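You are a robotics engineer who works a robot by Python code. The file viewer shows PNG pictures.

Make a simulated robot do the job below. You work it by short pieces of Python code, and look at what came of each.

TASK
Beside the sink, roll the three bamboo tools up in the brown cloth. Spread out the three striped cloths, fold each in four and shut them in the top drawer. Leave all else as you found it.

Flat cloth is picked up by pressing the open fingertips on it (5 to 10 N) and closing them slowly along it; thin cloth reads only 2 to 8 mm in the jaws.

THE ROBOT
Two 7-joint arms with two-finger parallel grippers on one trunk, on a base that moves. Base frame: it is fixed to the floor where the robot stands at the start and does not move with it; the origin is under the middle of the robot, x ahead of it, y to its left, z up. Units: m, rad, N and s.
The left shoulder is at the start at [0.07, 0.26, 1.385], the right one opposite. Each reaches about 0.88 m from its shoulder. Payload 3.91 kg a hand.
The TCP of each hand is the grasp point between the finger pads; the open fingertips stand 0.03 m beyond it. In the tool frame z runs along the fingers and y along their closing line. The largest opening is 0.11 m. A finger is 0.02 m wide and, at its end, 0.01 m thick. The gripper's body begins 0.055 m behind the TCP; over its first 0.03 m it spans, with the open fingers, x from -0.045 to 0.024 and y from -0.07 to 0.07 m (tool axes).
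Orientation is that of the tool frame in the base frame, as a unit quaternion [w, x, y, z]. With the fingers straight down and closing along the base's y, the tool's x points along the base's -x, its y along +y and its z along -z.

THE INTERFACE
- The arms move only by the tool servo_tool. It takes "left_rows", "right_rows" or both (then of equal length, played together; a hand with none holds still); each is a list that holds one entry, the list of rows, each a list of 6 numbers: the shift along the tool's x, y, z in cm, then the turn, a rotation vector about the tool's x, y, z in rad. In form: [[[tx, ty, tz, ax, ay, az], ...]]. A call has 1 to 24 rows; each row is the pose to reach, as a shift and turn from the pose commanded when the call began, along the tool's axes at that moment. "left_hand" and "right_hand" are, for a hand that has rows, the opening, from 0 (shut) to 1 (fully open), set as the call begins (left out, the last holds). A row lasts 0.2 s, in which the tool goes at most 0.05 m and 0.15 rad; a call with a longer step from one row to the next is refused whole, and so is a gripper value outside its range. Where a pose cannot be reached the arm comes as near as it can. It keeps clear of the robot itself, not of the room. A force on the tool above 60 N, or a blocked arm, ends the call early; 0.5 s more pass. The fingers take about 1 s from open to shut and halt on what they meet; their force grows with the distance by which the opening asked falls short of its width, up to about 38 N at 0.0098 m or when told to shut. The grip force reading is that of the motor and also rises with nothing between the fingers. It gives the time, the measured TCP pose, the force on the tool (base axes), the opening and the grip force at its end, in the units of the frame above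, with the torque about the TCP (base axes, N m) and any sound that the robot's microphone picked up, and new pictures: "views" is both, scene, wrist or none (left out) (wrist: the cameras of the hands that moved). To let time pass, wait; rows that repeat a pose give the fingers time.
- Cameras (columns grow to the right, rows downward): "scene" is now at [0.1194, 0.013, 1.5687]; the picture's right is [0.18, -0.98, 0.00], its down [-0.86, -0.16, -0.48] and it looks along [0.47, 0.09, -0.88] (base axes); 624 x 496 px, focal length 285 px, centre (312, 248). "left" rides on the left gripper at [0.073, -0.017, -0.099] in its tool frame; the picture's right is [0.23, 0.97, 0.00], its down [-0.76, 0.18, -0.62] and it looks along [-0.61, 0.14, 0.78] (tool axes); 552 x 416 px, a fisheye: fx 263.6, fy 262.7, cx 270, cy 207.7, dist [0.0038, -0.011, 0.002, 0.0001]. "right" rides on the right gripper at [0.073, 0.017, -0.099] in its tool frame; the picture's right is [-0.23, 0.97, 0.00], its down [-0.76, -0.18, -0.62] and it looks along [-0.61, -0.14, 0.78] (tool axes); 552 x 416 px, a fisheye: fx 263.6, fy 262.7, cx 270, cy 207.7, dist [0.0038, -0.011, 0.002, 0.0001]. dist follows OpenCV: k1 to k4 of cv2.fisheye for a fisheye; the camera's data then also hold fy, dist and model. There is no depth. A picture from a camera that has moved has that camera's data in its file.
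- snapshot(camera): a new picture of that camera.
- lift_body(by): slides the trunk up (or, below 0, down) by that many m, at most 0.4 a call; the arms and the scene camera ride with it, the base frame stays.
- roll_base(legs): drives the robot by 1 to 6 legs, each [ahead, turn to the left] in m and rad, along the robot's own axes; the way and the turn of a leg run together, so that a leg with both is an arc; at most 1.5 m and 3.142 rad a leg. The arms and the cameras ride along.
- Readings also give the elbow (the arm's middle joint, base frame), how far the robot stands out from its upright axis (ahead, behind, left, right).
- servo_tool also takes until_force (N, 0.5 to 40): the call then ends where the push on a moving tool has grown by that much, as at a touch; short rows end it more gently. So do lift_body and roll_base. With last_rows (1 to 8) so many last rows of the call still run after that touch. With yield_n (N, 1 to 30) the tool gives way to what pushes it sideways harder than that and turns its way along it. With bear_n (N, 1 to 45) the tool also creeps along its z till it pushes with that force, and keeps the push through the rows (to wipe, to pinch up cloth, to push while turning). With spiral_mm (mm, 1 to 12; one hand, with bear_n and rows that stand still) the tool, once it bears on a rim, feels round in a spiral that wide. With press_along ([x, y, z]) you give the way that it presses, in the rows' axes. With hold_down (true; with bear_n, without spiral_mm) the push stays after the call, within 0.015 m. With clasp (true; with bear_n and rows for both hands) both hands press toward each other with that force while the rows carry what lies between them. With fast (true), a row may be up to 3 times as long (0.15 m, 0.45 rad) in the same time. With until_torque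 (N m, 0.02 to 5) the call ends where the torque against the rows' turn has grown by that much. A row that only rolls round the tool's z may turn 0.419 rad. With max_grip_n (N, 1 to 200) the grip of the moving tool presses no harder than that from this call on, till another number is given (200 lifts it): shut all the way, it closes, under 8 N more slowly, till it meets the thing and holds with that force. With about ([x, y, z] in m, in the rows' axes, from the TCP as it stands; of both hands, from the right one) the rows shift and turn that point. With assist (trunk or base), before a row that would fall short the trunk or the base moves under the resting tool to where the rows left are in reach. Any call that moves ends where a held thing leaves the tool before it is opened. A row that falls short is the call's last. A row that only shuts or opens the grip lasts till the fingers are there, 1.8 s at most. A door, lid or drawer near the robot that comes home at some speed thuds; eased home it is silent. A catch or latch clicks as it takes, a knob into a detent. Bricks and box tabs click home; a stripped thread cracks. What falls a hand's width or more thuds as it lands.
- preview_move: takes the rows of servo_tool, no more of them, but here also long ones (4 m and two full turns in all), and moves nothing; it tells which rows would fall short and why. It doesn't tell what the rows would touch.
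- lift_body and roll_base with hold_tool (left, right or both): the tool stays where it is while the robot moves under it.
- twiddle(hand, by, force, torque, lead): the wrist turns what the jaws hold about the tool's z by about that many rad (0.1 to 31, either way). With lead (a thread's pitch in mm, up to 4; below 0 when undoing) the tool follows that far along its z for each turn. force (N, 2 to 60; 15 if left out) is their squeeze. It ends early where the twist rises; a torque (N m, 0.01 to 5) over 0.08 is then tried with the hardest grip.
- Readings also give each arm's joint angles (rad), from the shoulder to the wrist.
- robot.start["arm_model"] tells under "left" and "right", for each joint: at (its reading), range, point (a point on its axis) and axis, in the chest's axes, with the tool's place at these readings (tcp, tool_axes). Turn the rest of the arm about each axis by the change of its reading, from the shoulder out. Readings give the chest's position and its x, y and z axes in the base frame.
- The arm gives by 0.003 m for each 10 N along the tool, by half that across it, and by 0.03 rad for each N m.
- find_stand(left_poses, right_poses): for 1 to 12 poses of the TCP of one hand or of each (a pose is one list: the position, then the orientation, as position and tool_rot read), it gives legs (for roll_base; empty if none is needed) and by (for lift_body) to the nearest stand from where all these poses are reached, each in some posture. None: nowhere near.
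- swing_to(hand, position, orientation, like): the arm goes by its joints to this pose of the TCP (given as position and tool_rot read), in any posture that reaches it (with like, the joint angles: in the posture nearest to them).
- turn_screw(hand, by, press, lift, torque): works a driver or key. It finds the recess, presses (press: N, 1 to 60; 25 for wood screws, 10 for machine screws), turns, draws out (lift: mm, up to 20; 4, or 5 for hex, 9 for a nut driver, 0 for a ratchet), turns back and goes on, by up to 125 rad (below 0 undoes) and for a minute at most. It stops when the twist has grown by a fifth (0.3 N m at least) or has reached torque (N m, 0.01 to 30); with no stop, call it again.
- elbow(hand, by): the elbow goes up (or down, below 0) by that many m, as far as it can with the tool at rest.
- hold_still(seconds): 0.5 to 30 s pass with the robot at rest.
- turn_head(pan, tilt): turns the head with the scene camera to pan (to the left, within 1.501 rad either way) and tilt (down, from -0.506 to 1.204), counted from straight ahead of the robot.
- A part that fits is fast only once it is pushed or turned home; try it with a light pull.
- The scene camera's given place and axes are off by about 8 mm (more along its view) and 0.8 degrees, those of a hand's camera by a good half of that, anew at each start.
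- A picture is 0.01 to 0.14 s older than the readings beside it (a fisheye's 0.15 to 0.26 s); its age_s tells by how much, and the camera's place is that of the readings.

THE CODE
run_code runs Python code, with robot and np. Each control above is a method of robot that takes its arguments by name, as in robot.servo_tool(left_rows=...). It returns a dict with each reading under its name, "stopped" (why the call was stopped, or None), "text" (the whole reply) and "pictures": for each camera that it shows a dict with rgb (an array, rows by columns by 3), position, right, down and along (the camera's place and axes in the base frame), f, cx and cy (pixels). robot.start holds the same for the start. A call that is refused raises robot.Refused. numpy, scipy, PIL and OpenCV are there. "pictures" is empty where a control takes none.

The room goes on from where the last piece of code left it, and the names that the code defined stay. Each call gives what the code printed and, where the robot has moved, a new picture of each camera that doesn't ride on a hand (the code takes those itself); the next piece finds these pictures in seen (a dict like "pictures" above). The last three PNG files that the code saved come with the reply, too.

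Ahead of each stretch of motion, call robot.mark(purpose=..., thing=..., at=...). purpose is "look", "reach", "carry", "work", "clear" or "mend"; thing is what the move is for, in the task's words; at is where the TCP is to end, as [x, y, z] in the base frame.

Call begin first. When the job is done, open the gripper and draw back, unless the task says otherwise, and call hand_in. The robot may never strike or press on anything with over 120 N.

Request:
begin()

```text
The code runs in /workdir/runs/start0.
time_s: 0.0
left_position: [0.512, 0.3812, 0.9864]
left_tool_rot: [-0.002, 0.003, 1.0, 0.002]
left_contact_force: [0.0, 0.0, 0.0]
left_moment: [0.0, 0.0, 0.0]
left_grip_width: 0.1098
left_grasp_force: 0.1
left_joint angles: [1.405, 0.829, -1.785, 1.583, -1.241, -0.115, 2.313]
left_elbow: [0.343, 0.519, 1.333]
right_position: [0.3854, -0.0372, 0.9312]
right_tool_rot: [0.002, -0.001, 1.0, 0.001]
right_contact_force: [0.0, 0.0, 0.0]
right_moment: [0.0, 0.0, 0.0]
right_grip_width: 0.1098
right_grasp_force: 0.0
right_joint angles: [0.136, -0.091, -0.614, 1.85, 0.009, -2.009, 0.611]
right_elbow: [0.146, -0.208, 1.017]
trunk travel left (down, up): [-0.895, 0.045]
robot x, y, heading: [0.002, -0.0012, 0.001]
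stands out: [0.58, 0.28, 0.6, 0.32]
chest position: [0.0002, 0.0003, 1.3852]
chest axes: [[1.0, 0.0, -0.0001], [0.0, 1.0, -0.0002], [0.0001, 0.0002, 1.0]]
head pan, tilt: [0.18, 1.068]
at 0 s; pictures: scene
```

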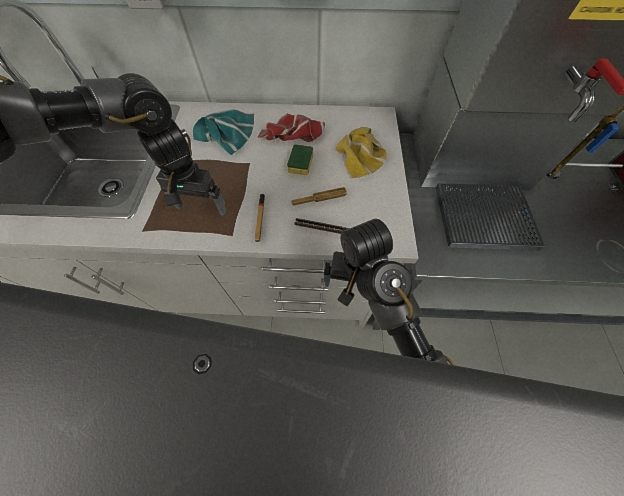

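```python
import json, os
from PIL import Image
print(os.getcwd())
s=robot.start
for k,v in s.items():
    if k not in('pictures',): print(k, str(v)[:1800])
print({k:{kk:(vv if kk!='rgb' else vv.shape) for kk,vv in p.items()} for k,p in s['pictures'].items()})
def save(p,name,scale=2,crop=None):
    im=Image.fromarray(p['rgb'] if isinstance(p,dict) else p)
    if crop: im=im.crop(crop)
    im=im.resize((int(im.width*scale),int(im.height*scale)),Image.LANCZOS)
    im.save(name)
r=robot.snapshot(camera='scene'); S0=r['pictures']['scene']
save(S0,'s.png',4,(120,80,440,330))
r=robot.snapshot(camera='left'); L0=r['pictures']['left']; save(L0,'l.png',2)
r=robot.snapshot(camera='right'); R0=r['pictures']['right']; save(R0,'r.png',2)
print({kk:(vv if kk!='rgb' else vv.shape) for kk,vv in L0.items()})
```

```text
/workdir/runs/start0
stopped None
text time_s: 0.0
left_position: [0.512, 0.3812, 0.9864]
left_tool_rot: [-0.002, 0.003, 1.0, 0.002]
left_contact_force: [0.0, 0.0, 0.0]
left_moment: [0.0, 0.0, 0.0]
left_grip_width: 0.1098
left_grasp_force: 0.1
left_joint angles: [1.405, 0.829, -1.785, 1.583, -1.241, -0.115, 2.313]
left_elbow: [0.343, 0.519, 1.333]
right_position: [0.3854, -0.0372, 0.9312]
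right_tool_rot: [0.002, -0.001, 1.0, 0.001]
right_contact_force: [0.0, 0.0, 0.0]
right_moment: [0.0, 0.0, 0.0]
right_grip_width: 0.1098
right_grasp_force: 0.0
right_joint angles: [0.136, -0.091, -0.614, 1.85, 0.009, -2.009, 0.611]
right_elbow: [0.146, -0.208, 1.017]
trunk travel left (down, up): [-0.895, 0.045]
robot x, y, heading: [0.002, -0.0012, 0.001]
stands out: [0.58, 0.28, 0.6, 0.32]
chest position: [0.0002, 0.0003, 1.3852]
chest axes: [[1.0, 0.0, -0.0001], [0.0, 1.0, -0.0002], [0.0001, 0.0002, 1.0]]
head pan, tilt: [0.18, 1.068]
time_s 0.0
left_position [0.512, 0.3812, 0.9864]
left_tool_rot [-0.002, 0.003, 1.0, 0.002]
left_contact_force [0.0, 0.0, 0.0]
left_moment [0.0, 0.0, 0.0]
left_grip_width 0.1098
left_grasp_force 0.1
left_joint angles [1.405, 0.829, -1.785, 1.583, -1.241, -0.115, 2.313]
left_elbow [0.343, 0.519, 1.333]
right_position [0.3854, -0.0372, 0.9312]
right_tool_rot [0.002, -0.001, 1.0, 0.001]
right_contact_force [0.0, 0.0, 0.0]
right_moment [0.0, 0.0, 0.0]
right_grip_width 0.1098
right_grasp_force 0.0
right_joint angles [0.136, -0.091, -0.614, 1.85, 0.009, -2.009, 0.611]
right_elbow [0.146, -0.208, 1.017]
trunk travel left (down, up) [-0.895, 0.045]
robot x, y, heading [0.002, -0.0012, 0.001]
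stands out [0.58, 0.28, 0.6, 0.32]
chest position [0.0002, 0.0003, 1.3852]
chest axes [[1.0, 0.0, -0.0001], [0.0, 1.0, -0.0002], [0.0001, 0.0002, 1.0]]
head pan, tilt [0.18, 1.068]
arm_model {'left': {'at': [1.40569, 0.8299, -1.78547, 1.58249, -1.24023, -0.11572, 2.31186], 'range': [[-1.15192, 2.96706], [-0.40143, 2.56563], [-2.56563, 2.56563], [0.03491, 2.51327], [-1.46608, 1.46608], [-2.00713, 2.00713], [-3.00197, 3.00197]], 'point': [[0.0698, 0.1875, 0.0001], [0.0698, 0.2599, 0.0001], [0.1454, 0.3436, -0.0124], [0.3427, 0.5186, -0.052], [0.5187, 0.3863, -0.1315], [0.5124, 0.38, -0.2085], [0.5122, 0.3802, -0.2635]], 'axis': [[0.0, -1.0, -0.0002], [0.1643, -0.0002, 0.9864], [-0.6658, -0.7379, 0.1107], [-0.3155, 0.1439, -0.9379], [-0.6736, -0.7301, 0.1146], [-0.7346, 0.6785, 0.0051], [0.0031, -0.0042, 1.0]], 'slides': [False, False, False, False, False, False, False], 'tcp': [0.5118, 0.3808, -0.3985], 'tool_axes': [[-1.0, 0.0046, 0.0031], [0.0046, 1.0, 0.0042], [-0.0031, 0.0042, -1.0]]}, 'right': {'at': [0.13596, -0.09111, -0.61436, 1.84918, 0.00925, -2.00905, 0.61052], 'range': [[-1.15192, 2.96706], [-0.40143, 2.56563], [-2.56563, 2.56563], [0.03491, 2.51327], [-1.46608, 1.46608], [-2.00713, 2.00713], [-3.00197, 3.00197]], 'point': [[0.0698, -0.1881, 0.0], [0.0698, -0.2604, 0.0], [0.0851, -0.2501, -0.112], [0.1458, -0.2081, -0.3683], [0.3271, -0.0782, -0.297], [0.3845, -0.038, -0.2638], [0.3847, -0.0379, -0.3188]], 'axis': [[0.0, -1.0, -0.0002], [-0.9908, 0.0, -0.1357], [0.1351, 0.0912, -0.9866], [0.5812, -0.8137, 0.0044], [0.3505, 0.2455, -0.9038], [0.5744, -0.8186, 0.0004], [0.0035, 0.0019, -1.0]], 'slides': [False, False, False, False, False, False, False], 'tcp': [0.3851, -0.0376, -0.4538], 'tool_axes': [[-1.0, -0.0013, -0.0035], [-0.0013, 1.0, 0.0019], [0.0035, 0.0019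, -1.0]]}}
{'scene': {'position': array([0.1194, 0.013 , 1.5687]), 'right': array([ 1.796e-01, -9.837e-01,  2.000e-04]), 'down': array([-0.8621, -0.1575, -0.4816]), 'along': array([ 0.4738,  0.0864, -0.8764]), 'f': 284.6, 'cx': 312.0, 'cy': 248.0, 'age_s': 0.041, 'rgb': (496, 624, 3)}, 'right': {'position': array([ 0.3117, -0.0204,  1.0287]), 'right': array([0.2252, 0.9743, 0.0024]), 'down': array([ 0.7607, -0.1774,  0.6243]), 'along': array([ 0.6087, -0.1387, -0.7812]), 'f': 263.6, 'cx': 270.0, 'cy': 207.7, 'fy': 262.7, 'dist': array([ 0.0038, -0.011 ,  0.002 ,  0.0001]), 'model': 'fisheye', 'age_s': 0.224, 'rgb': (416, 552, 3)}, 'left': {'position': array([0.4392, 0.364 , 1.0848]), 'right': array([-0.2234,  0.9747,  0.0049]), 'down': array([0.7651, 0.1723, 0.6204]), 'along': array([ 0.6038,  0.1424, -0.7843]), 'f': 263.6, 'cx': 270.0, 'cy': 207.7, 'fy': 262.7, 'dist': array([ 0.0038, -0.011 ,  0.002 ,  0.0001]), 'model': 'fisheye', 'age_s': 0.185, 'rgb': (416, 552, 3)}}
{'position': array([0.4392, 0.364 , 1.0848]), 'right': array([-0.2234,  0.9747,  0.0049]), 'down': array([0.7651, 0.1723, 0.6204]), 'along': array([ 0.6038,  0.1424, -0.7843]), 'f': 263.6, 'cx': 270.0, 'cy': 207.7, 'fy': 262.7, 'dist': array([ 0.0038, -0.011 ,  0.002 ,  0.0001]), 'model': 'fisheye', 'age_s': 0.185, 'rgb': (416, 552, 3)}
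at 0 s; pictures: s.png, l.png, r.png
```

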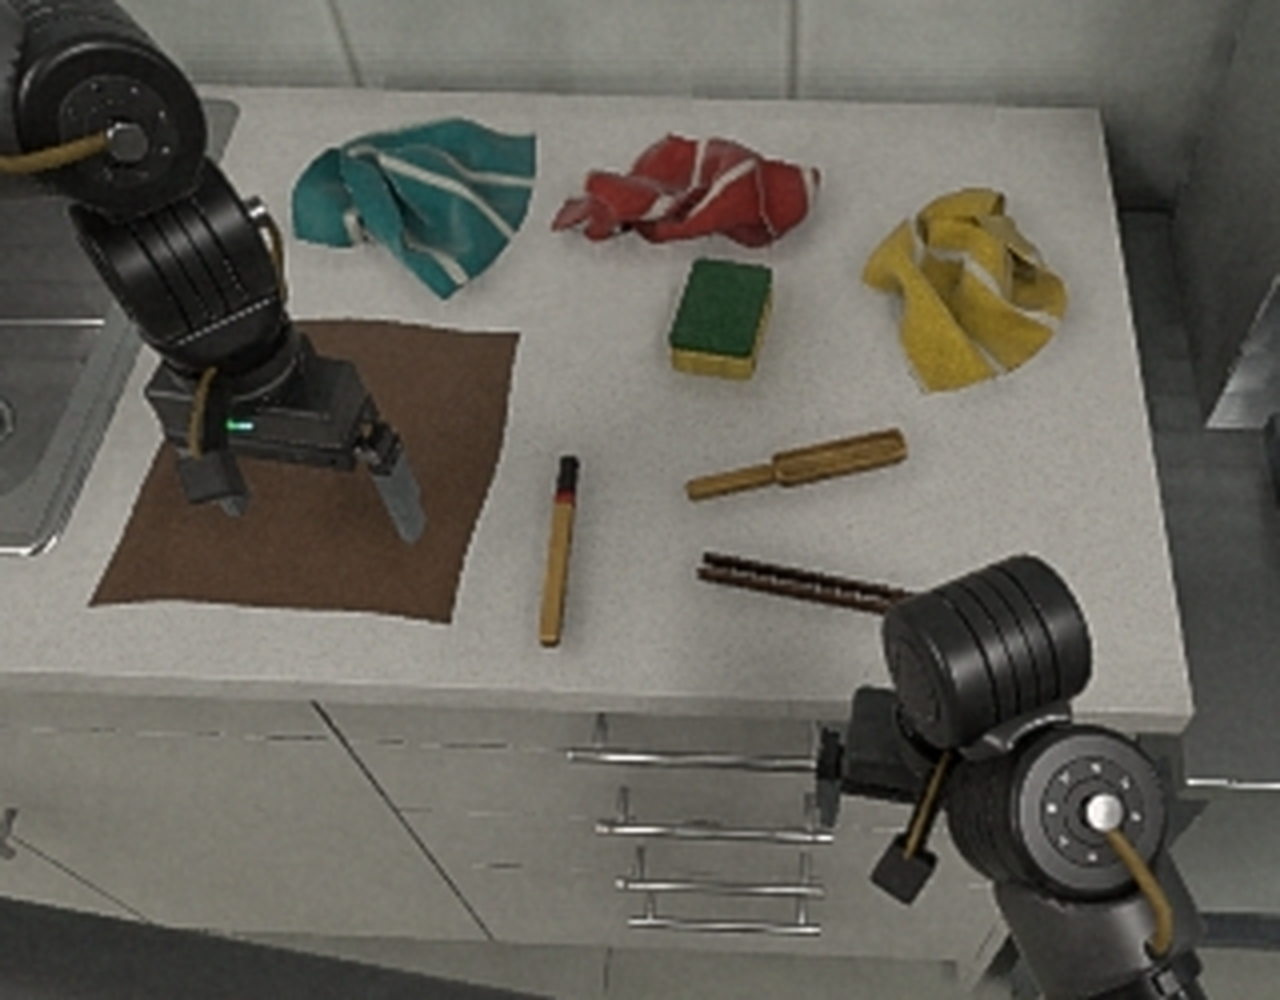

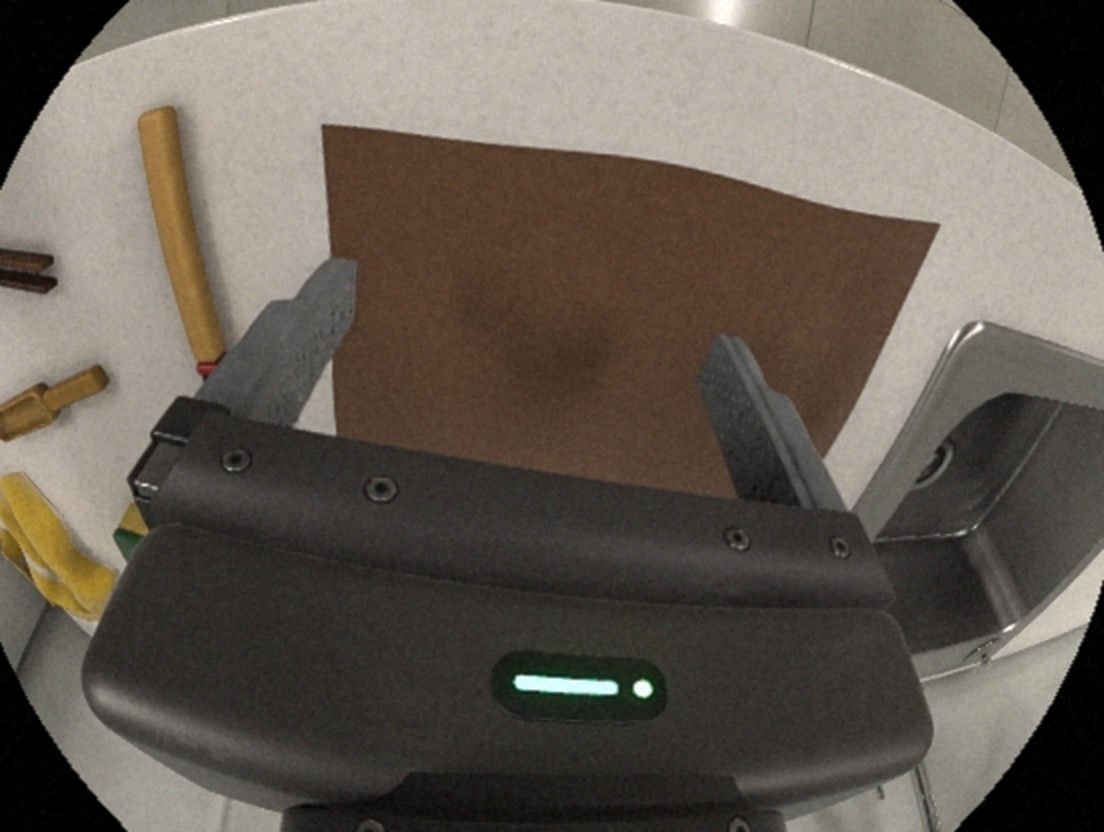

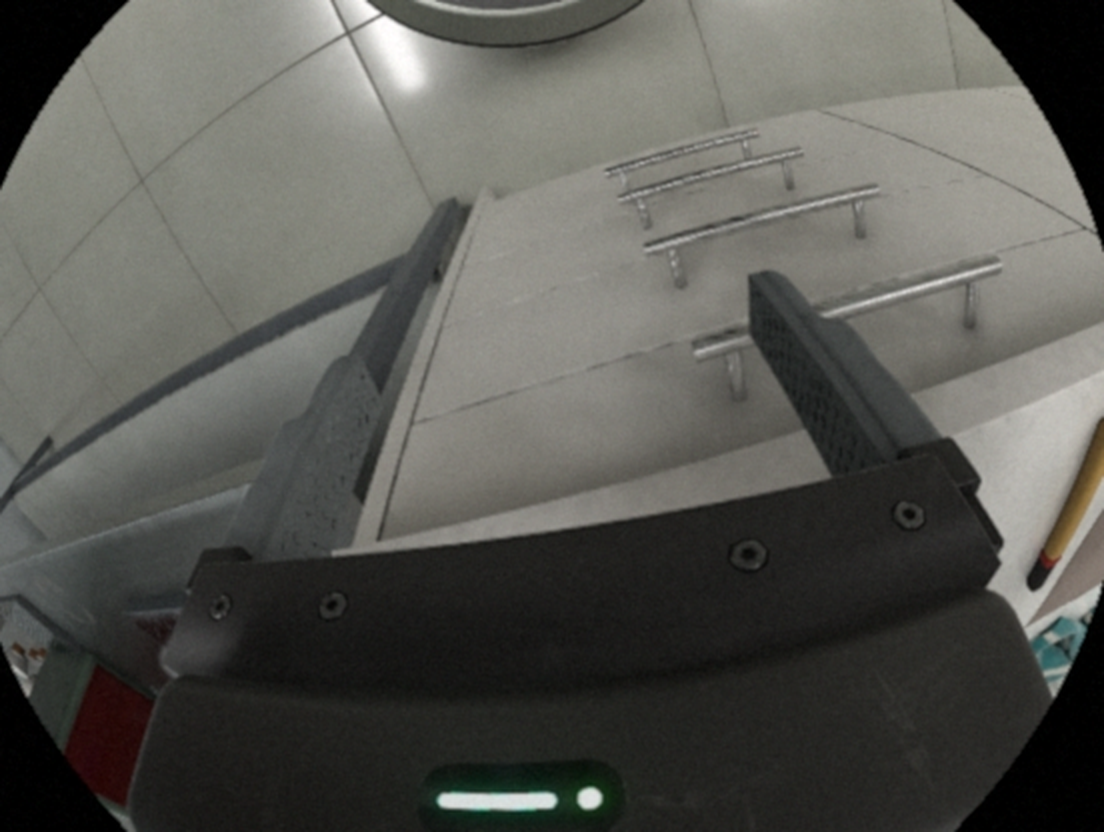

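```python
import cv2
from scipy.spatial.transform import Rotation as Rot
def ray(p,u,v):
    if p.get('model')=='fisheye':
        x=(u-p['cx'])/p['f']; y=(v-p['cy'])/p['fy']
        td=np.hypot(x,y); k=p['dist']; t=td
        for _ in range(20):
            f=t*(1+k[0]*t**2+k[1]*t**4+k[2]*t**6+k[3]*t**8)-td
            df=1+3*k[0]*t**2+5*k[1]*t**4+7*k[2]*t**6+9*k[3]*t**8
            t-=f/df
        s=np.sin(t)/max(td,1e-9)
        d=x*s*np.array(p['right'])+y*s*np.array(p['down'])+np.cos(t)*np.array(p['along'])
    else:
        d=(u-p['cx'])/p['f']*np.array(p['right'])+(v-p['cy'])/p['f']*np.array(p['down'])+np.array(p['along'])
    return np.array(p['position']),d/np.linalg.norm(d)
def proj(p,P):
    P=np.asarray(P,float); q=P-np.array(p['position'])
    x=q@np.array(p['right']); y=q@np.array(p['down']); z=q@np.array(p['along'])
    if p.get('model')=='fisheye':
        r=np.hypot(x,y); t=np.arctan2(r,z); k=p['dist']
        td=t*(1+k[0]*t**2+k[1]*t**4+k[2]*t**6+k[3]*t**8)
        s=td/np.maximum(r,1e-9)
        return np.stack([p['cx']+p['f']*x*s,p['cy']+p['fy']*y*s],-1)
    return np.stack([p['cx']+p['f']*x/z,p['cy']+p['f']*y/z],-1)
def hit(p,u,v,z):
    o,d=ray(p,u,v); return o+d*(z-o[2])/d[2]
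def tri(*obs):
    A=np.zeros((3,3));b=np.zeros(3);rs=[]
    for p,u,v in obs:
        o,d=ray(p,u,v);M=np.eye(3)-np.outer(d,d);A+=M;b+=M@o;rs.append((o,M))
    X=np.linalg.solve(A,b)
    return X.round(4),[round(float(np.linalg.norm(M@(X-o))),4) for o,M in rs]
z=lambda u,v:(S0,120+u/4,80+v/4)
print('cloth NR',tri(z(451,623),(L0,161,62.5)))
print('cloth NL',tri(z(90,605),(L0,469.5,112)))
print('brush near',tri(z(550,642),(L0,78,55)))
print('brush red',tri(z(565,497),(L0,105,184),(R0,524,282)))
print('scoop end',tri(z(690,491),(L0,52,188)))
print('handle L',tri(z(568,754),(R0,501,132)))
print('handle2 L',tri(z(597,827),(R0,440,95)))
print('handle2 R',tri(z(833,838),(R0,322,124)))
print('handle3 R',tri(z(823,892),(R0,309,99)))
print('handle4 R',tri(z(820,930),(R0,303,87)))
```

```text
cloth NR (array([0.4719, 0.2964, 0.9097]), [0.0024, 0.0024])
cloth NL (array([0.4412, 0.537 , 0.9107]), [0.0038, 0.0038])
brush near (array([0.4675, 0.2257, 0.9118]), [0.0031, 0.0031])
brush red (array([0.5802, 0.2456, 0.9203]), [0.0033, 0.0073, 0.0047])
scoop end (array([0.6108, 0.1606, 0.9034]), [0.0052, 0.0052])
handle L (array([0.4312, 0.2176, 0.8172]), [0.0016, 0.0016])
handle2 L (array([0.4295, 0.2133, 0.6817]), [0.0001, 0.0001])
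handle2 R (array([0.4467, 0.02  , 0.6996]), [0.0016, 0.0016])
handle3 R (array([0.4499, 0.0218, 0.554 ]), [0.0001, 0.0001])
handle4 R (array([0.4483, 0.0213, 0.4464]), [0.003, 0.003])
at 0 s; pictures: none, as the robot has not moved
```

```python
from PIL import ImageDraw
ZT=0.905
def ortho(p,name=None,x0=0.35,x1=1.05,y0=-0.25,y1=0.70,z=None,res=1400,grid=0.05,pts=None):
    z=ZT if z is None else z
    W=int((y1-y0)*res);H=int((x1-x0)*res)
    ys=y1-(np.arange(W)+.5)/res; xs=x1-(np.arange(H)+.5)/res
    X,Y=np.meshgrid(xs,ys,indexing='ij')
    uv=proj(p,np.stack([X,Y,np.full_like(X,z)],-1))
    off=0.5
    im=cv2.remap(np.ascontiguousarray(p['rgb']),(uv[...,0]-off).astype('f4'),(uv[...,1]-off).astype('f4'),cv2.INTER_CUBIC)
    if name is None: return im
    I=Image.fromarray(im);d=ImageDraw.Draw(I,'RGBA')
    if grid:
        for x in np.arange(np.ceil(x0/grid)*grid,x1,grid):
            r=(x1-x)*res; d.line([(0,r),(W,r)],fill=(0,0,255,50)); d.text((2,r-11),'%.2f'%x,fill=(255,0,0,255))
        for y in np.arange(np.ceil(y0/grid)*grid,y1,grid):
            c=(y1-y)*res; d.line([(c,0),(c,H)],fill=(0,0,255,50)); d.text((c+2,2),'%.2f'%y,fill=(255,0,0,255))
    for q in (pts or []):
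        c=(y1-q[1])*res;r=(x1-q[0])*res; d.ellipse([c-4,r-4,c+4,r+4],outline=(255,0,255,255),width=2)
    I.save(name); return im
def avgsnap(cam,n=6):
    ps=[robot.snapshot(camera=cam)['pictures'][cam] for _ in range(n)]
    p=dict(ps[-1]); p['rgb']=np.mean([q['rgb'].astype(float) for q in ps],0).round().astype('u1'); return p
S0=avgsnap('scene')
_=ortho(S0,'o.png')
_=ortho(L0,'ol.png',x0=0.35,x1=0.8,y0=0.0,y1=0.7)
save(S0,'s.png',2)
print(robot.snapshot(camera='scene')['text'])
```

```text
taken
at 0 s; pictures: o.png, ol.png, s.png
```

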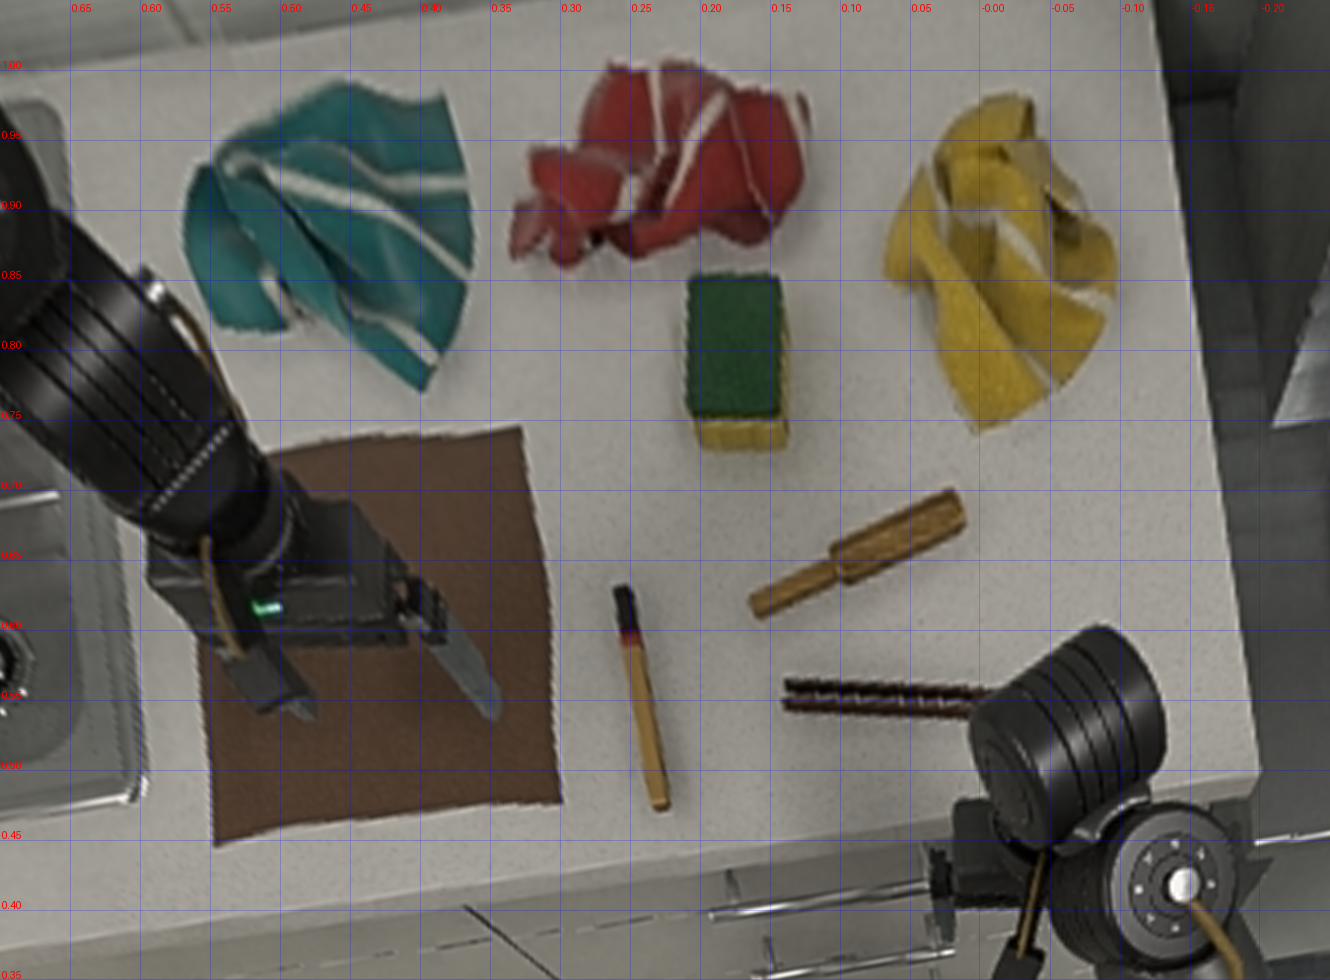

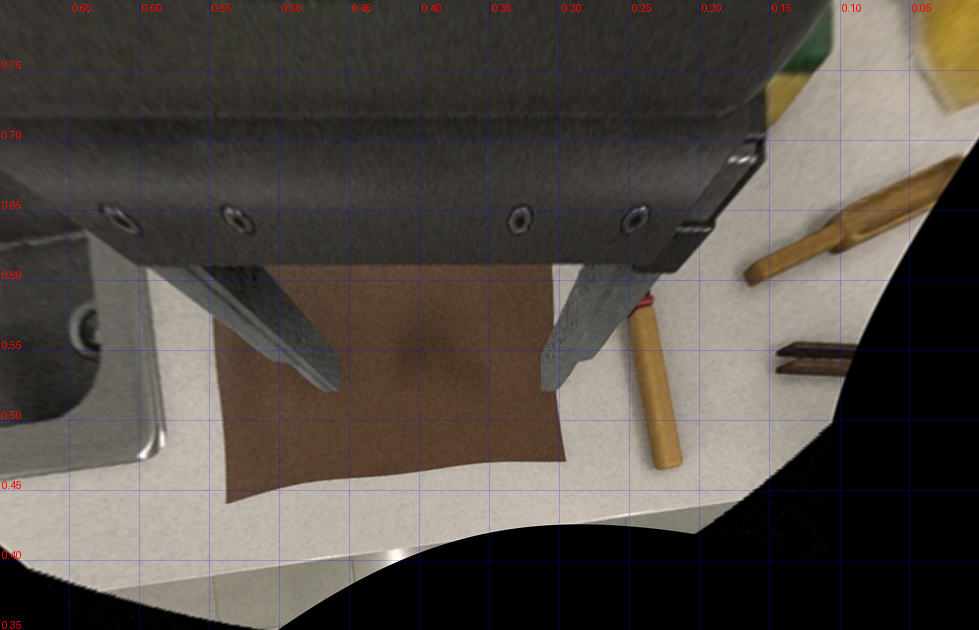

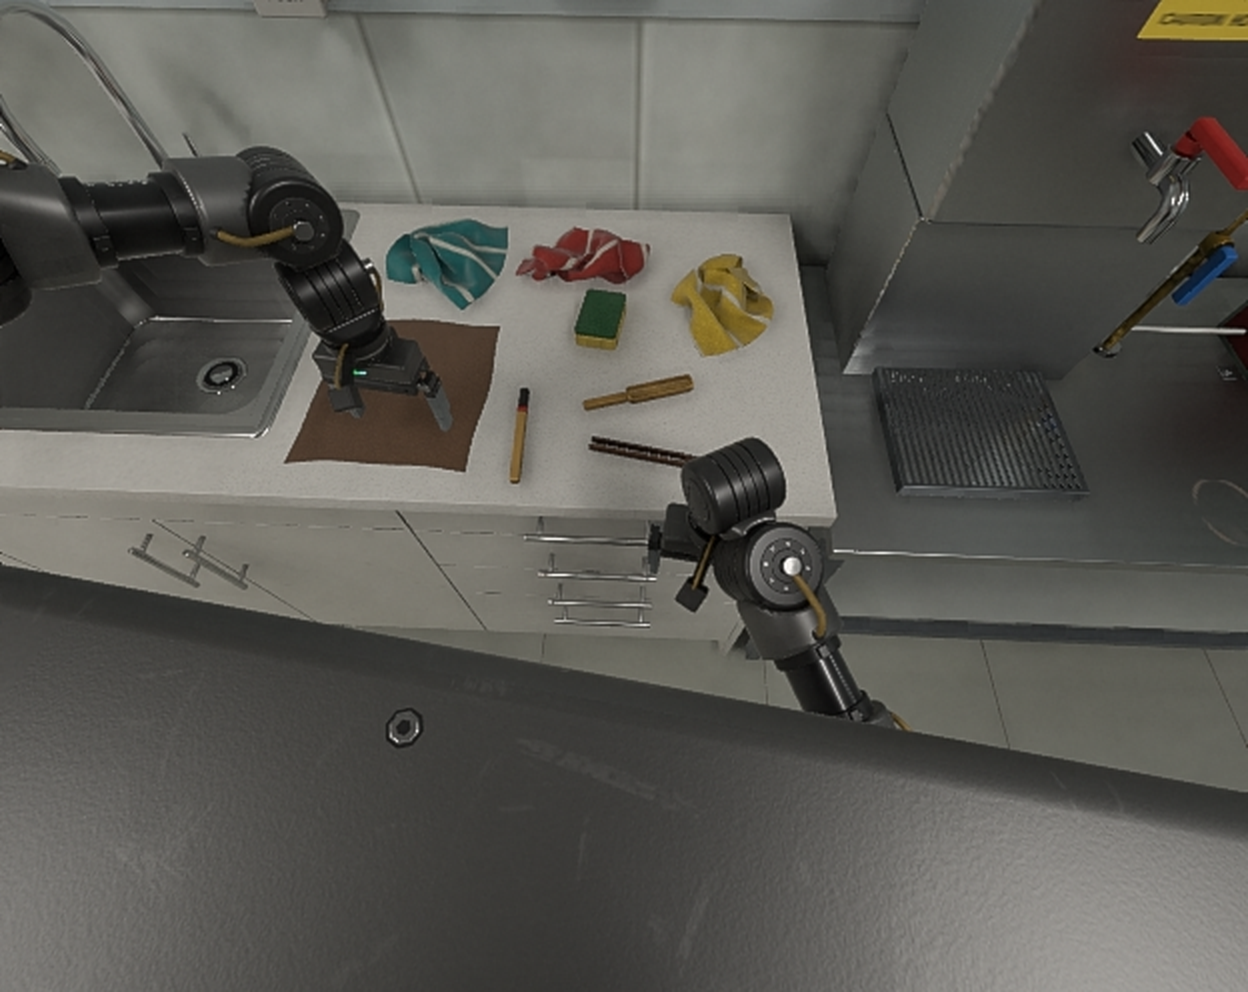

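```python
import time
for zz in (0.0,0.1,0.2,0.3): print(zz,hit(R0,250,22,zz).round(3),hit(R0,190,3,zz).round(3),hit(R0,318,3,zz).round(3))
# counter edge from left cam
for uv in [(100,17),(200,2),(320,11),(420,35),(500,66)]:
    print(hit(L0,*uv,ZT).round(3))
S0=avgsnap('scene',16)
save(S0,'a.png',7,(185,100,395,185))
save(S0,'b.png',8,(245,175,375,250))
print(robot.find_stand(left_poses=[[0.46,0.53,0.935,0,0,1,0],[0.70,0.56,0.935,0,0,1,0]],right_poses=[[0.48,0.31,0.935,0,0,1,0],[0.73,0.34,0.935,0,0,1,0]]))
```

```text
0.0 [ 0.262 -0.08   0.   ] [ 0.118 -0.271  0.   ] [0.236 0.176 0.   ]
0.1 [ 0.267 -0.074  0.1  ] [ 0.136 -0.247  0.1  ] [0.244 0.157 0.1  ]
0.2 [ 0.271 -0.068  0.2  ] [ 0.155 -0.222  0.2  ] [0.251 0.138 0.2  ]
0.3 [ 0.276 -0.063  0.3  ] [ 0.174 -0.198  0.3  ] [0.258 0.119 0.3  ]
[0.437 0.242 0.905]
[0.426 0.317 0.905]
[0.416 0.392 0.905]
[0.405 0.464 0.905]
[0.387 0.551 0.905]
{'stopped': None, 'text': 'legs: [[0.0, 1.107], [0.3354, 0.0], [0.0, -0.845]]\nby: -0.4', 'legs': [[0.0, 1.107], [0.3354, 0.0], [0.0, -0.845]], 'by': -0.4, 'pictures': {}}
at 0 s; pictures: scene, a.png, b.png
```

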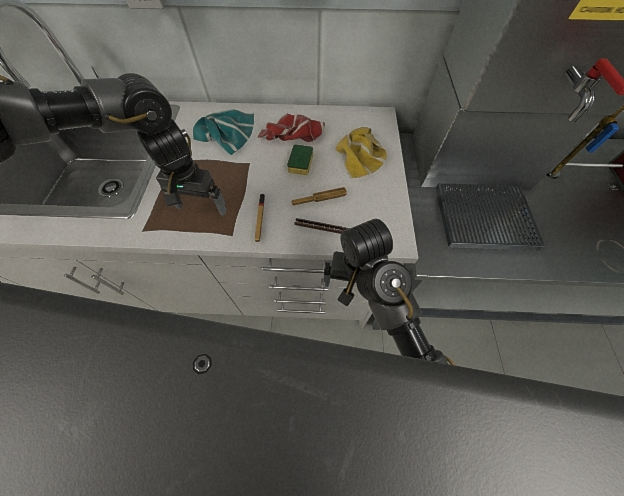

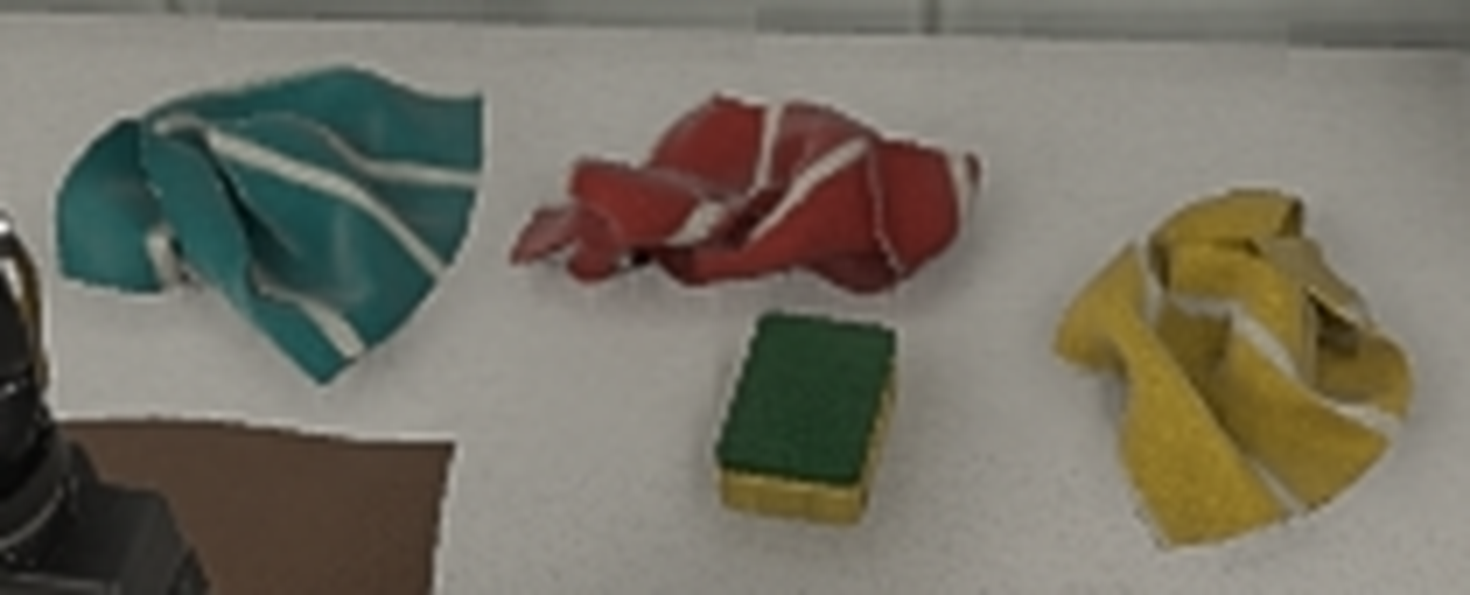

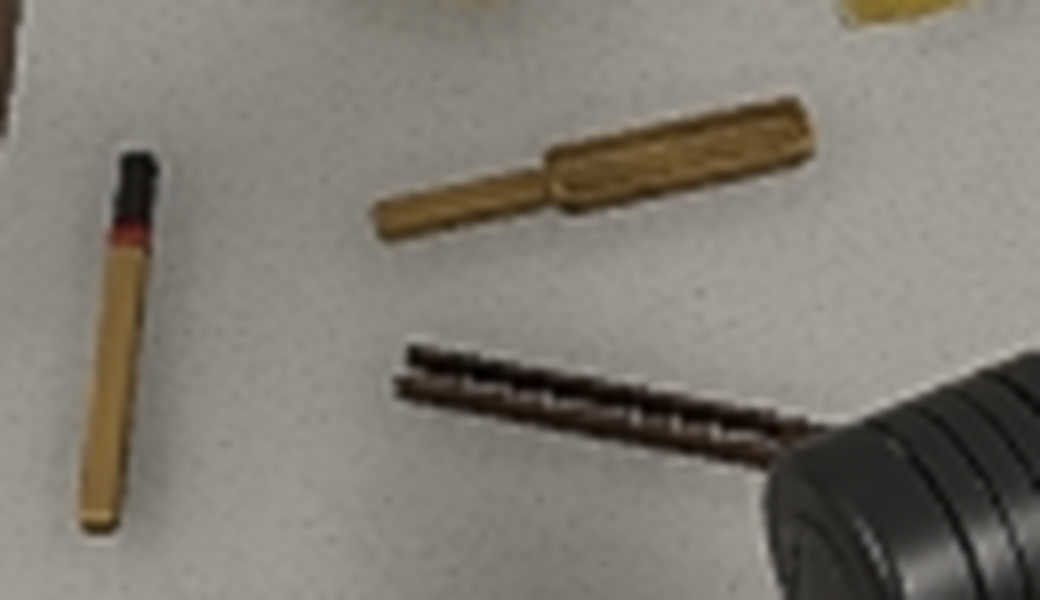

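```python
from scipy.spatial.transform import Slerp
from scipy.interpolate import PchipInterpolator, CubicSpline
from scipy.optimize import least_squares
TH=0.133
U=np.array([np.cos(TH),np.sin(TH),0]);V=np.array([-np.sin(TH),np.cos(TH),0]);Z=np.array([0,0,1.])
def W(u,v,z): return u*U+v*V+z*Z
def C(p): p=np.asarray(p,float); return np.array([p@U,p@V,p[2]]).round(4)
def q2R(q): return Rot.from_quat([q[1],q[2],q[3],q[0]])
def R2q(R): q=R.as_quat(); return [float(q[3]),float(q[0]),float(q[1]),float(q[2])]
RD=Rot.from_matrix(np.diag([-1.,1,-1]))
def ori(yaw=0,fwd=0,left=0):
    """fingers down, yaw (deg) in counter frame; fwd: fingers lean to point toward +u; left: toward +v"""
    rv=-np.radians(fwd)*V+np.radians(left)*U
    return Rot.from_rotvec(rv)*Rot.from_rotvec(Z*(TH+np.radians(yaw)))*RD
ST={'last':robot.start}
CMD={h:(np.array(robot.start[h+'_position']),q2R(robot.start[h+'_tool_rot'])) for h in('left','right')}
def meas(h): r=ST['last']; return np.array(r[h+'_position']),q2R(r[h+'_tool_rot'])
def sync(r,hands=('left','right')):
    ST['last']=r
    for h in hands: CMD[h]=meas(h)
def brief(r):
    s='t=%.1f stop=%s'%(r['time_s'],r['stopped'])
    for h in('left','right'):
        s+='\n  %s uvz=%s F=%s w=%.4f g=%.1f q=%s'%(h[0],C(r[h+'_position']),np.round(C(r[h+'_contact_force']),1),r[h+'_grip_width'],r[h+'_grasp_force'],np.round(r[h+'_joint angles'],2))
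    known=('time_s','left_','right_','trunk','robot x','stands','chest','head pan')
    ex=[l for l in r['text'].split('\n') if not l.startswith(known)]
    print(s,*ex,sep='\n  ')
def curve(h,wps,start=None):
    p0,R0_=start or CMD[h]
    P=[p0];Rs=[R0_]
    for w in wps:
        P.append(np.array(w[0],float)); Rs.append(w[1] if len(w)>1 and w[1] is not None else Rs[-1])
    return np.array(P),Rs
def plan(paths,step=0.04,astep=0.12,n=None,ease=True):
    """paths: {hand:[(pos,R),...]} equal numbers of waypoints; gives {hand:[(p,R)..]}"""
    cs={h:curve(h,w) for h,w in paths.items()}
    m=len(next(iter(cs.values()))[0])
    seg=np.zeros(m-1)
    for P,Rs in cs.values():
        for i in range(m-1):
            seg[i]=max(seg[i],np.linalg.norm(P[i+1]-P[i])/step,(Rs[i].inv()*Rs[i+1]).magnitude()/astep,1e-3)
    t=np.r_[0,np.cumsum(seg)]
    N=n or max(1,int(np.ceil(t[-1]+(1 if ease and t[-1]>2 else 0))))
    while True:
        if ease and N>3:
            w=np.ones(N);w[0]=w[-1]=0.5
        else: w=np.ones(N)
        ts=np.minimum(np.cumsum(w)/w.sum()*t[-1],t[-1]); out={};ok=True
        for h,(P,Rs) in cs.items():
            pp=PchipInterpolator(t,P)(ts); rr=Slerp(t,Rot.concatenate(Rs))(ts)
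            out[h]=[(pp[i],rr[i]) for i in range(N)]
            prev=(P[0],Rs[0])
            for a in out[h]:
                if np.linalg.norm(a[0]-prev[0])>0.049 or (prev[1].inv()*a[1]).magnitude()>0.147: ok=False
                prev=a
        if ok: return out
        N+=1
def torows(h,poses):
    p0,R=CMD[h]
    return [[*(R.inv().apply(p-p0)*100).round(3).tolist(),*(R.inv()*Q).as_rotvec().round(4).tolist()] for p,Q in poses]
def prev(paths,**k):
    pl=plan(paths,**k); kw={}
    for h in pl:
        ps=pl[h]
        if len(ps)>24: ps=[ps[int(round(i))] for i in np.linspace(0,len(ps)-1,24)]
        kw[h+'_rows']=[torows(h,ps)]
    print(len(next(iter(pl.values()))),'rows:',robot.preview_move(**kw)['text'])
def play(pl,lh=None,rh=None,quiet=False,**kw):
    N=len(next(iter(pl.values())))
    nch=int(np.ceil(N/24)); sz=int(np.ceil(N/nch))
    for i in range(0,N,sz):
        a=dict(kw)
        for h in pl: a[h+'_rows']=[torows(h,pl[h][i:i+sz])]
        if i==0:
            if lh is not None: a['left_hand']=float(min(1,lh/0.11))
            if rh is not None: a['right_hand']=float(min(1,rh/0.11))
        r=robot.servo_tool(**a); ST['last']=r
        for h in pl:
            tgt=pl[h][min(i+sz,N)-1]; pm,Rm=meas(h)
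            if r['stopped'] or 'bear_n' in kw or 'yield_n' in kw or np.linalg.norm(pm-tgt[0])>0.008 or (Rm.inv()*tgt[1]).magnitude()>0.05: CMD[h]=(pm,Rm)
            else: CMD[h]=tgt
        if r['stopped']: break
    if not quiet: brief(r)
    return r
def go(L=None,R=None,lh=None,rh=None,step=0.04,astep=0.12,n=None,ease=True,hold=0,**kw):
    paths={}
    if L is not None: paths['left']=L
    if R is not None: paths['right']=R
    pl=plan(paths,step,astep,n,ease)
    for h in pl: pl[h]+= [pl[h][-1]]*hold
    return play(pl,lh,rh,**kw)
def grip(lh=None,rh=None,n=1,**kw):
    pl={}
    if lh is not None: pl['left']=[CMD['left']]*n
    if rh is not None: pl['right']=[CMD['right']]*n
    return play(pl,lh,rh,**kw)
def mark(purpose,thing,at): robot.mark(purpose=purpose,thing=thing,at=[round(float(a),3) for a in at])
AM=robot.start['arm_model']
def fk(h,q):
    m=AM[h];R=np.eye(3);t=np.zeros(3);pts=[]
    for i in range(7):
        a=np.array(m['axis'][i]);p=np.array(m['point'][i]);pts.append(R@p+t)
        Ri=Rot.from_rotvec(a/np.linalg.norm(a)*(q[i]-m['at'][i])).as_matrix()
        t=R@(p-Ri@p)+t;R=R@Ri
    return R@np.array(m['tcp'])+t,R@np.array(m['tool_axes']).T,pts
def ik(h,p,R,base,q0=None):
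    """base=(u,v,heading rel. counter,chest z)"""
    Rb=Rot.from_rotvec(Z*(TH+base[2]));pc=Rb.inv().apply(p-W(base[0],base[1],base[3]));Rc=Rb.inv()*R
    rg=np.array(AM[h]['range']);q0=np.array(q0 if q0 is not None else ST['last'][h+'_joint angles'])
    q0=np.clip(q0,rg[:,0]+.03,rg[:,1]-.03)
    def f(q):
        a,b,_=fk(h,q);return np.r_[(a-pc)*10,(Rot.from_matrix(b)*Rc.inv()).as_rotvec()*2,(q-q0)*0.003]
    s=least_squares(f,q0,bounds=(rg[:,0]+.02,rg[:,1]-.02))
    e=f(s.x);return s.x.round(2),round(np.linalg.norm(e[:3])/10,3),round(np.linalg.norm(e[3:6])/2,3)
def orthoC(p,name,u0=0.42,u1=1.1,v0=-0.3,v1=0.6,z=None,res=1400,grid=0.05,pts=None):
    z=ZT if z is None else z
    Wd=int((v1-v0)*res);H=int((u1-u0)*res)
    vs=v1-(np.arange(Wd)+.5)/res; us=u1-(np.arange(H)+.5)/res
    A,B=np.meshgrid(us,vs,indexing='ij')
    uv=proj(p,A[...,None]*U+B[...,None]*V+z*Z)
    im=cv2.remap(np.ascontiguousarray(p['rgb']),(uv[...,0]-.5).astype('f4'),(uv[...,1]-.5).astype('f4'),cv2.INTER_CUBIC)
    if name is None: return im
    I=Image.fromarray(im);d=ImageDraw.Draw(I,'RGBA')
    if grid:
        for x in np.arange(np.ceil(u0/grid-1e-6)*grid,u1,grid):
            r=(u1-x)*res; d.line([(0,r),(Wd,r)],fill=(0,0,255,45)); d.text((2,r-11),'%.2f'%x,fill=(255,0,0,255))
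        for y in np.arange(np.ceil(v0/grid-1e-6)*grid,v1,grid):
            c=(v1-y)*res; d.line([(c,0),(c,H)],fill=(0,0,255,45)); d.text((c+2,2),'%.2f'%y,fill=(255,0,0,255))
    for q in (pts or []):
        c=(v1-q[1])*res;r=(u1-q[0])*res; d.ellipse([c-4,r-4,c+4,r+4],outline=(255,0,255,255),width=2)
    I.save(name); return im
orthoC(S0,'o.png')
b=(0.16,0.25,0,1.385)
ql=[1.0,0.5,-1.2,1.5,-0.8,-0.5,1.5];qr=[1.0,0.5,1.2,1.5,0.8,0.5,-1.5]
for nm,h,p,R in [('near L','left',W(.51,.45,.935),ori(-90)),('far L','left',W(.78,.45,.935),ori(-90)),('near R','right',W(.51,.24,.935),ori(90)),('far R','right',W(.78,.24,.935),ori(90)),('farR2','right',W(.80,.24,.935),ori(90,20)),('tongs','right',W(.55,-.02,.935),ori(90)),('red','right',W(.9,.1,.935),ori(0,30)),('redL','left',W(.9,.2,.935),ori(0,35,-10)),('teal','left',W(.83,.29,.935),ori(0,15))]:
    print(nm,ik(h,p,R,b,None))
print(AM['right']['range'])
```

```text
near L (array([ 1.26,  0.51, -1.93,  2.12, -1.26, -0.49,  1.58]), np.float64(0.0), np.float64(0.0))
far L (array([ 1.48,  0.17, -2.27,  1.01, -0.89,  0.28,  0.98]), np.float64(0.0), np.float64(0.0))
near R (array([ 0.09, -0.08, -0.73,  1.89, -0.  , -1.99, -0.84]), np.float64(0.005), np.float64(0.033))
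far R (array([ 0.82, -0.27, -0.25,  0.71, -0.54, -1.56, -0.67]), np.float64(0.0), np.float64(0.0))
farR2 (array([ 0.74, -0.12, -0.61,  0.99, -0.59, -1.34, -0.39]), np.float64(0.0), np.float64(0.0))
tongs (array([-0.03, -0.  ,  0.03,  2.07,  0.  , -1.99, -1.6 ]), np.float64(0.007), np.float64(0.051))
red (array([ 0.75, -0.03, -0.35,  0.86, -0.11, -1.08,  0.45]), np.float64(0.0), np.float64(0.0))
redL (array([ 1.  , -0.38, -0.47,  0.18, -0.  , -0.6 ,  0.63]), np.float64(0.003), np.float64(0.006))
teal (array([ 1.31, -0.18, -1.95,  0.52, -0.99, -0.04,  2.36]), np.float64(0.0), np.float64(0.0))
[[-1.15192, 2.96706], [-0.40143, 2.56563], [-2.56563, 2.56563], [0.03491, 2.51327], [-1.46608, 1.46608], [-2.00713, 2.00713], [-3.00197, 3.00197]]
at 0 s; pictures: o.png
```

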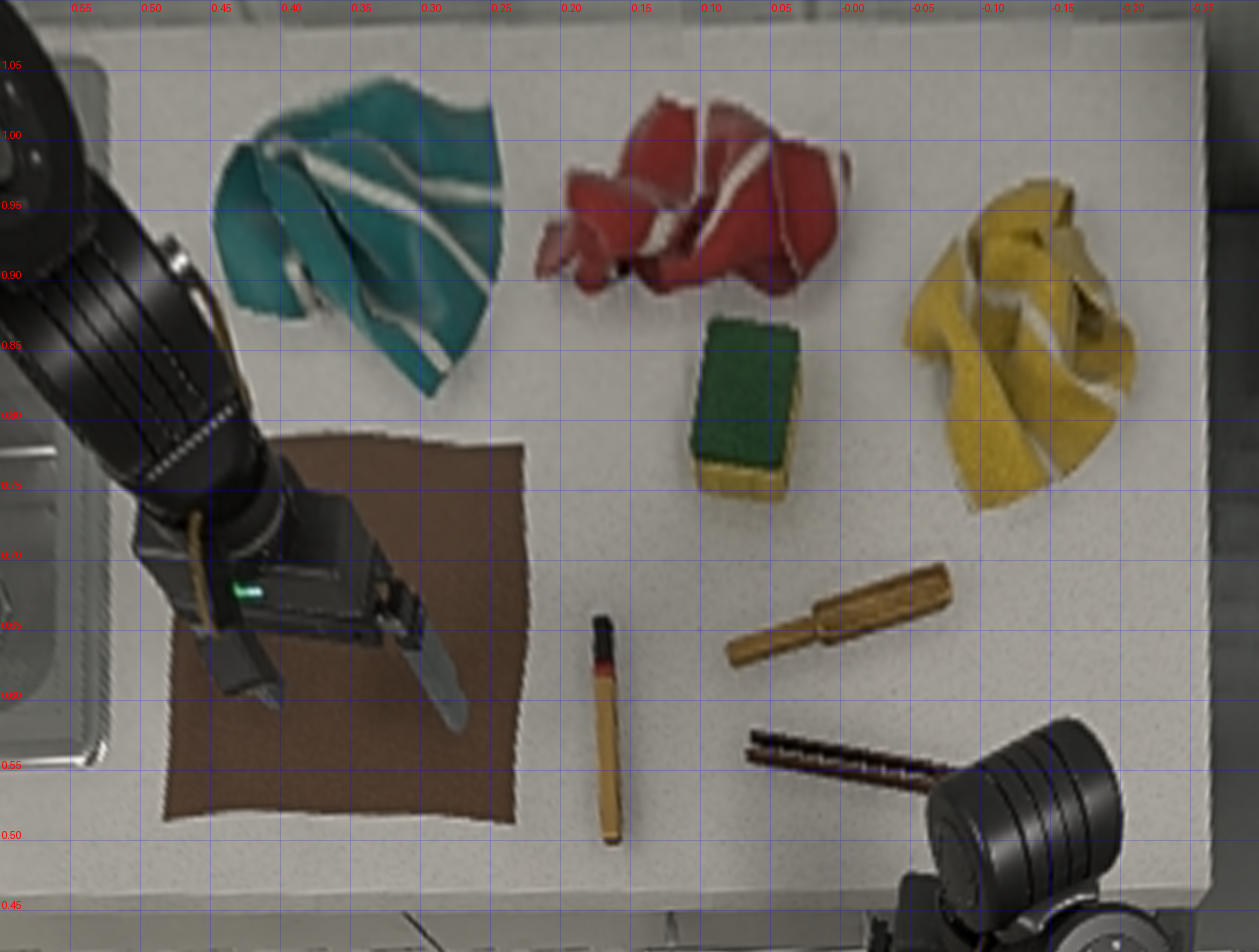

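```python
mark('look','way to the brown cloth',CMD['left'][0])
r=robot.turn_head(pan=1.15,tilt=0.75);ST['last']=r
save(r['pictures']['scene'],'s.png',2)
q=ST['last']['left_joint angles']
print(fk('right',q)[0],fk('right',q)[1].round(2),np.round(fk('right',q)[2][3],3))
prev({'right':[(np.array([0.385,-0.08,1.01]),ori(10)),(np.array([0.42,-0.30,1.04]),ori(90-7.6))]})
```

```text
[ 0.51109917 -0.38135637 -0.39891992] [[-1. -0. -0.]
 [-0.  1. -0.]
 [ 0. -0. -1.]] [ 0.342 -0.519 -0.052]
15 rows: right hand would fall short: row 1, 2, 3, 4, 5, 6, 7, 8, 9, 10, 11, 12, 13, 14, 15 (row 1: joint 6 at its end (1 is at the shoulder); short by 0.019 m and 0.052 rad; another posture of the arm reaches the last pose; with assist the robot looks for a place from which the rows are in reach)
at 2 s; pictures: scene, s.png
```

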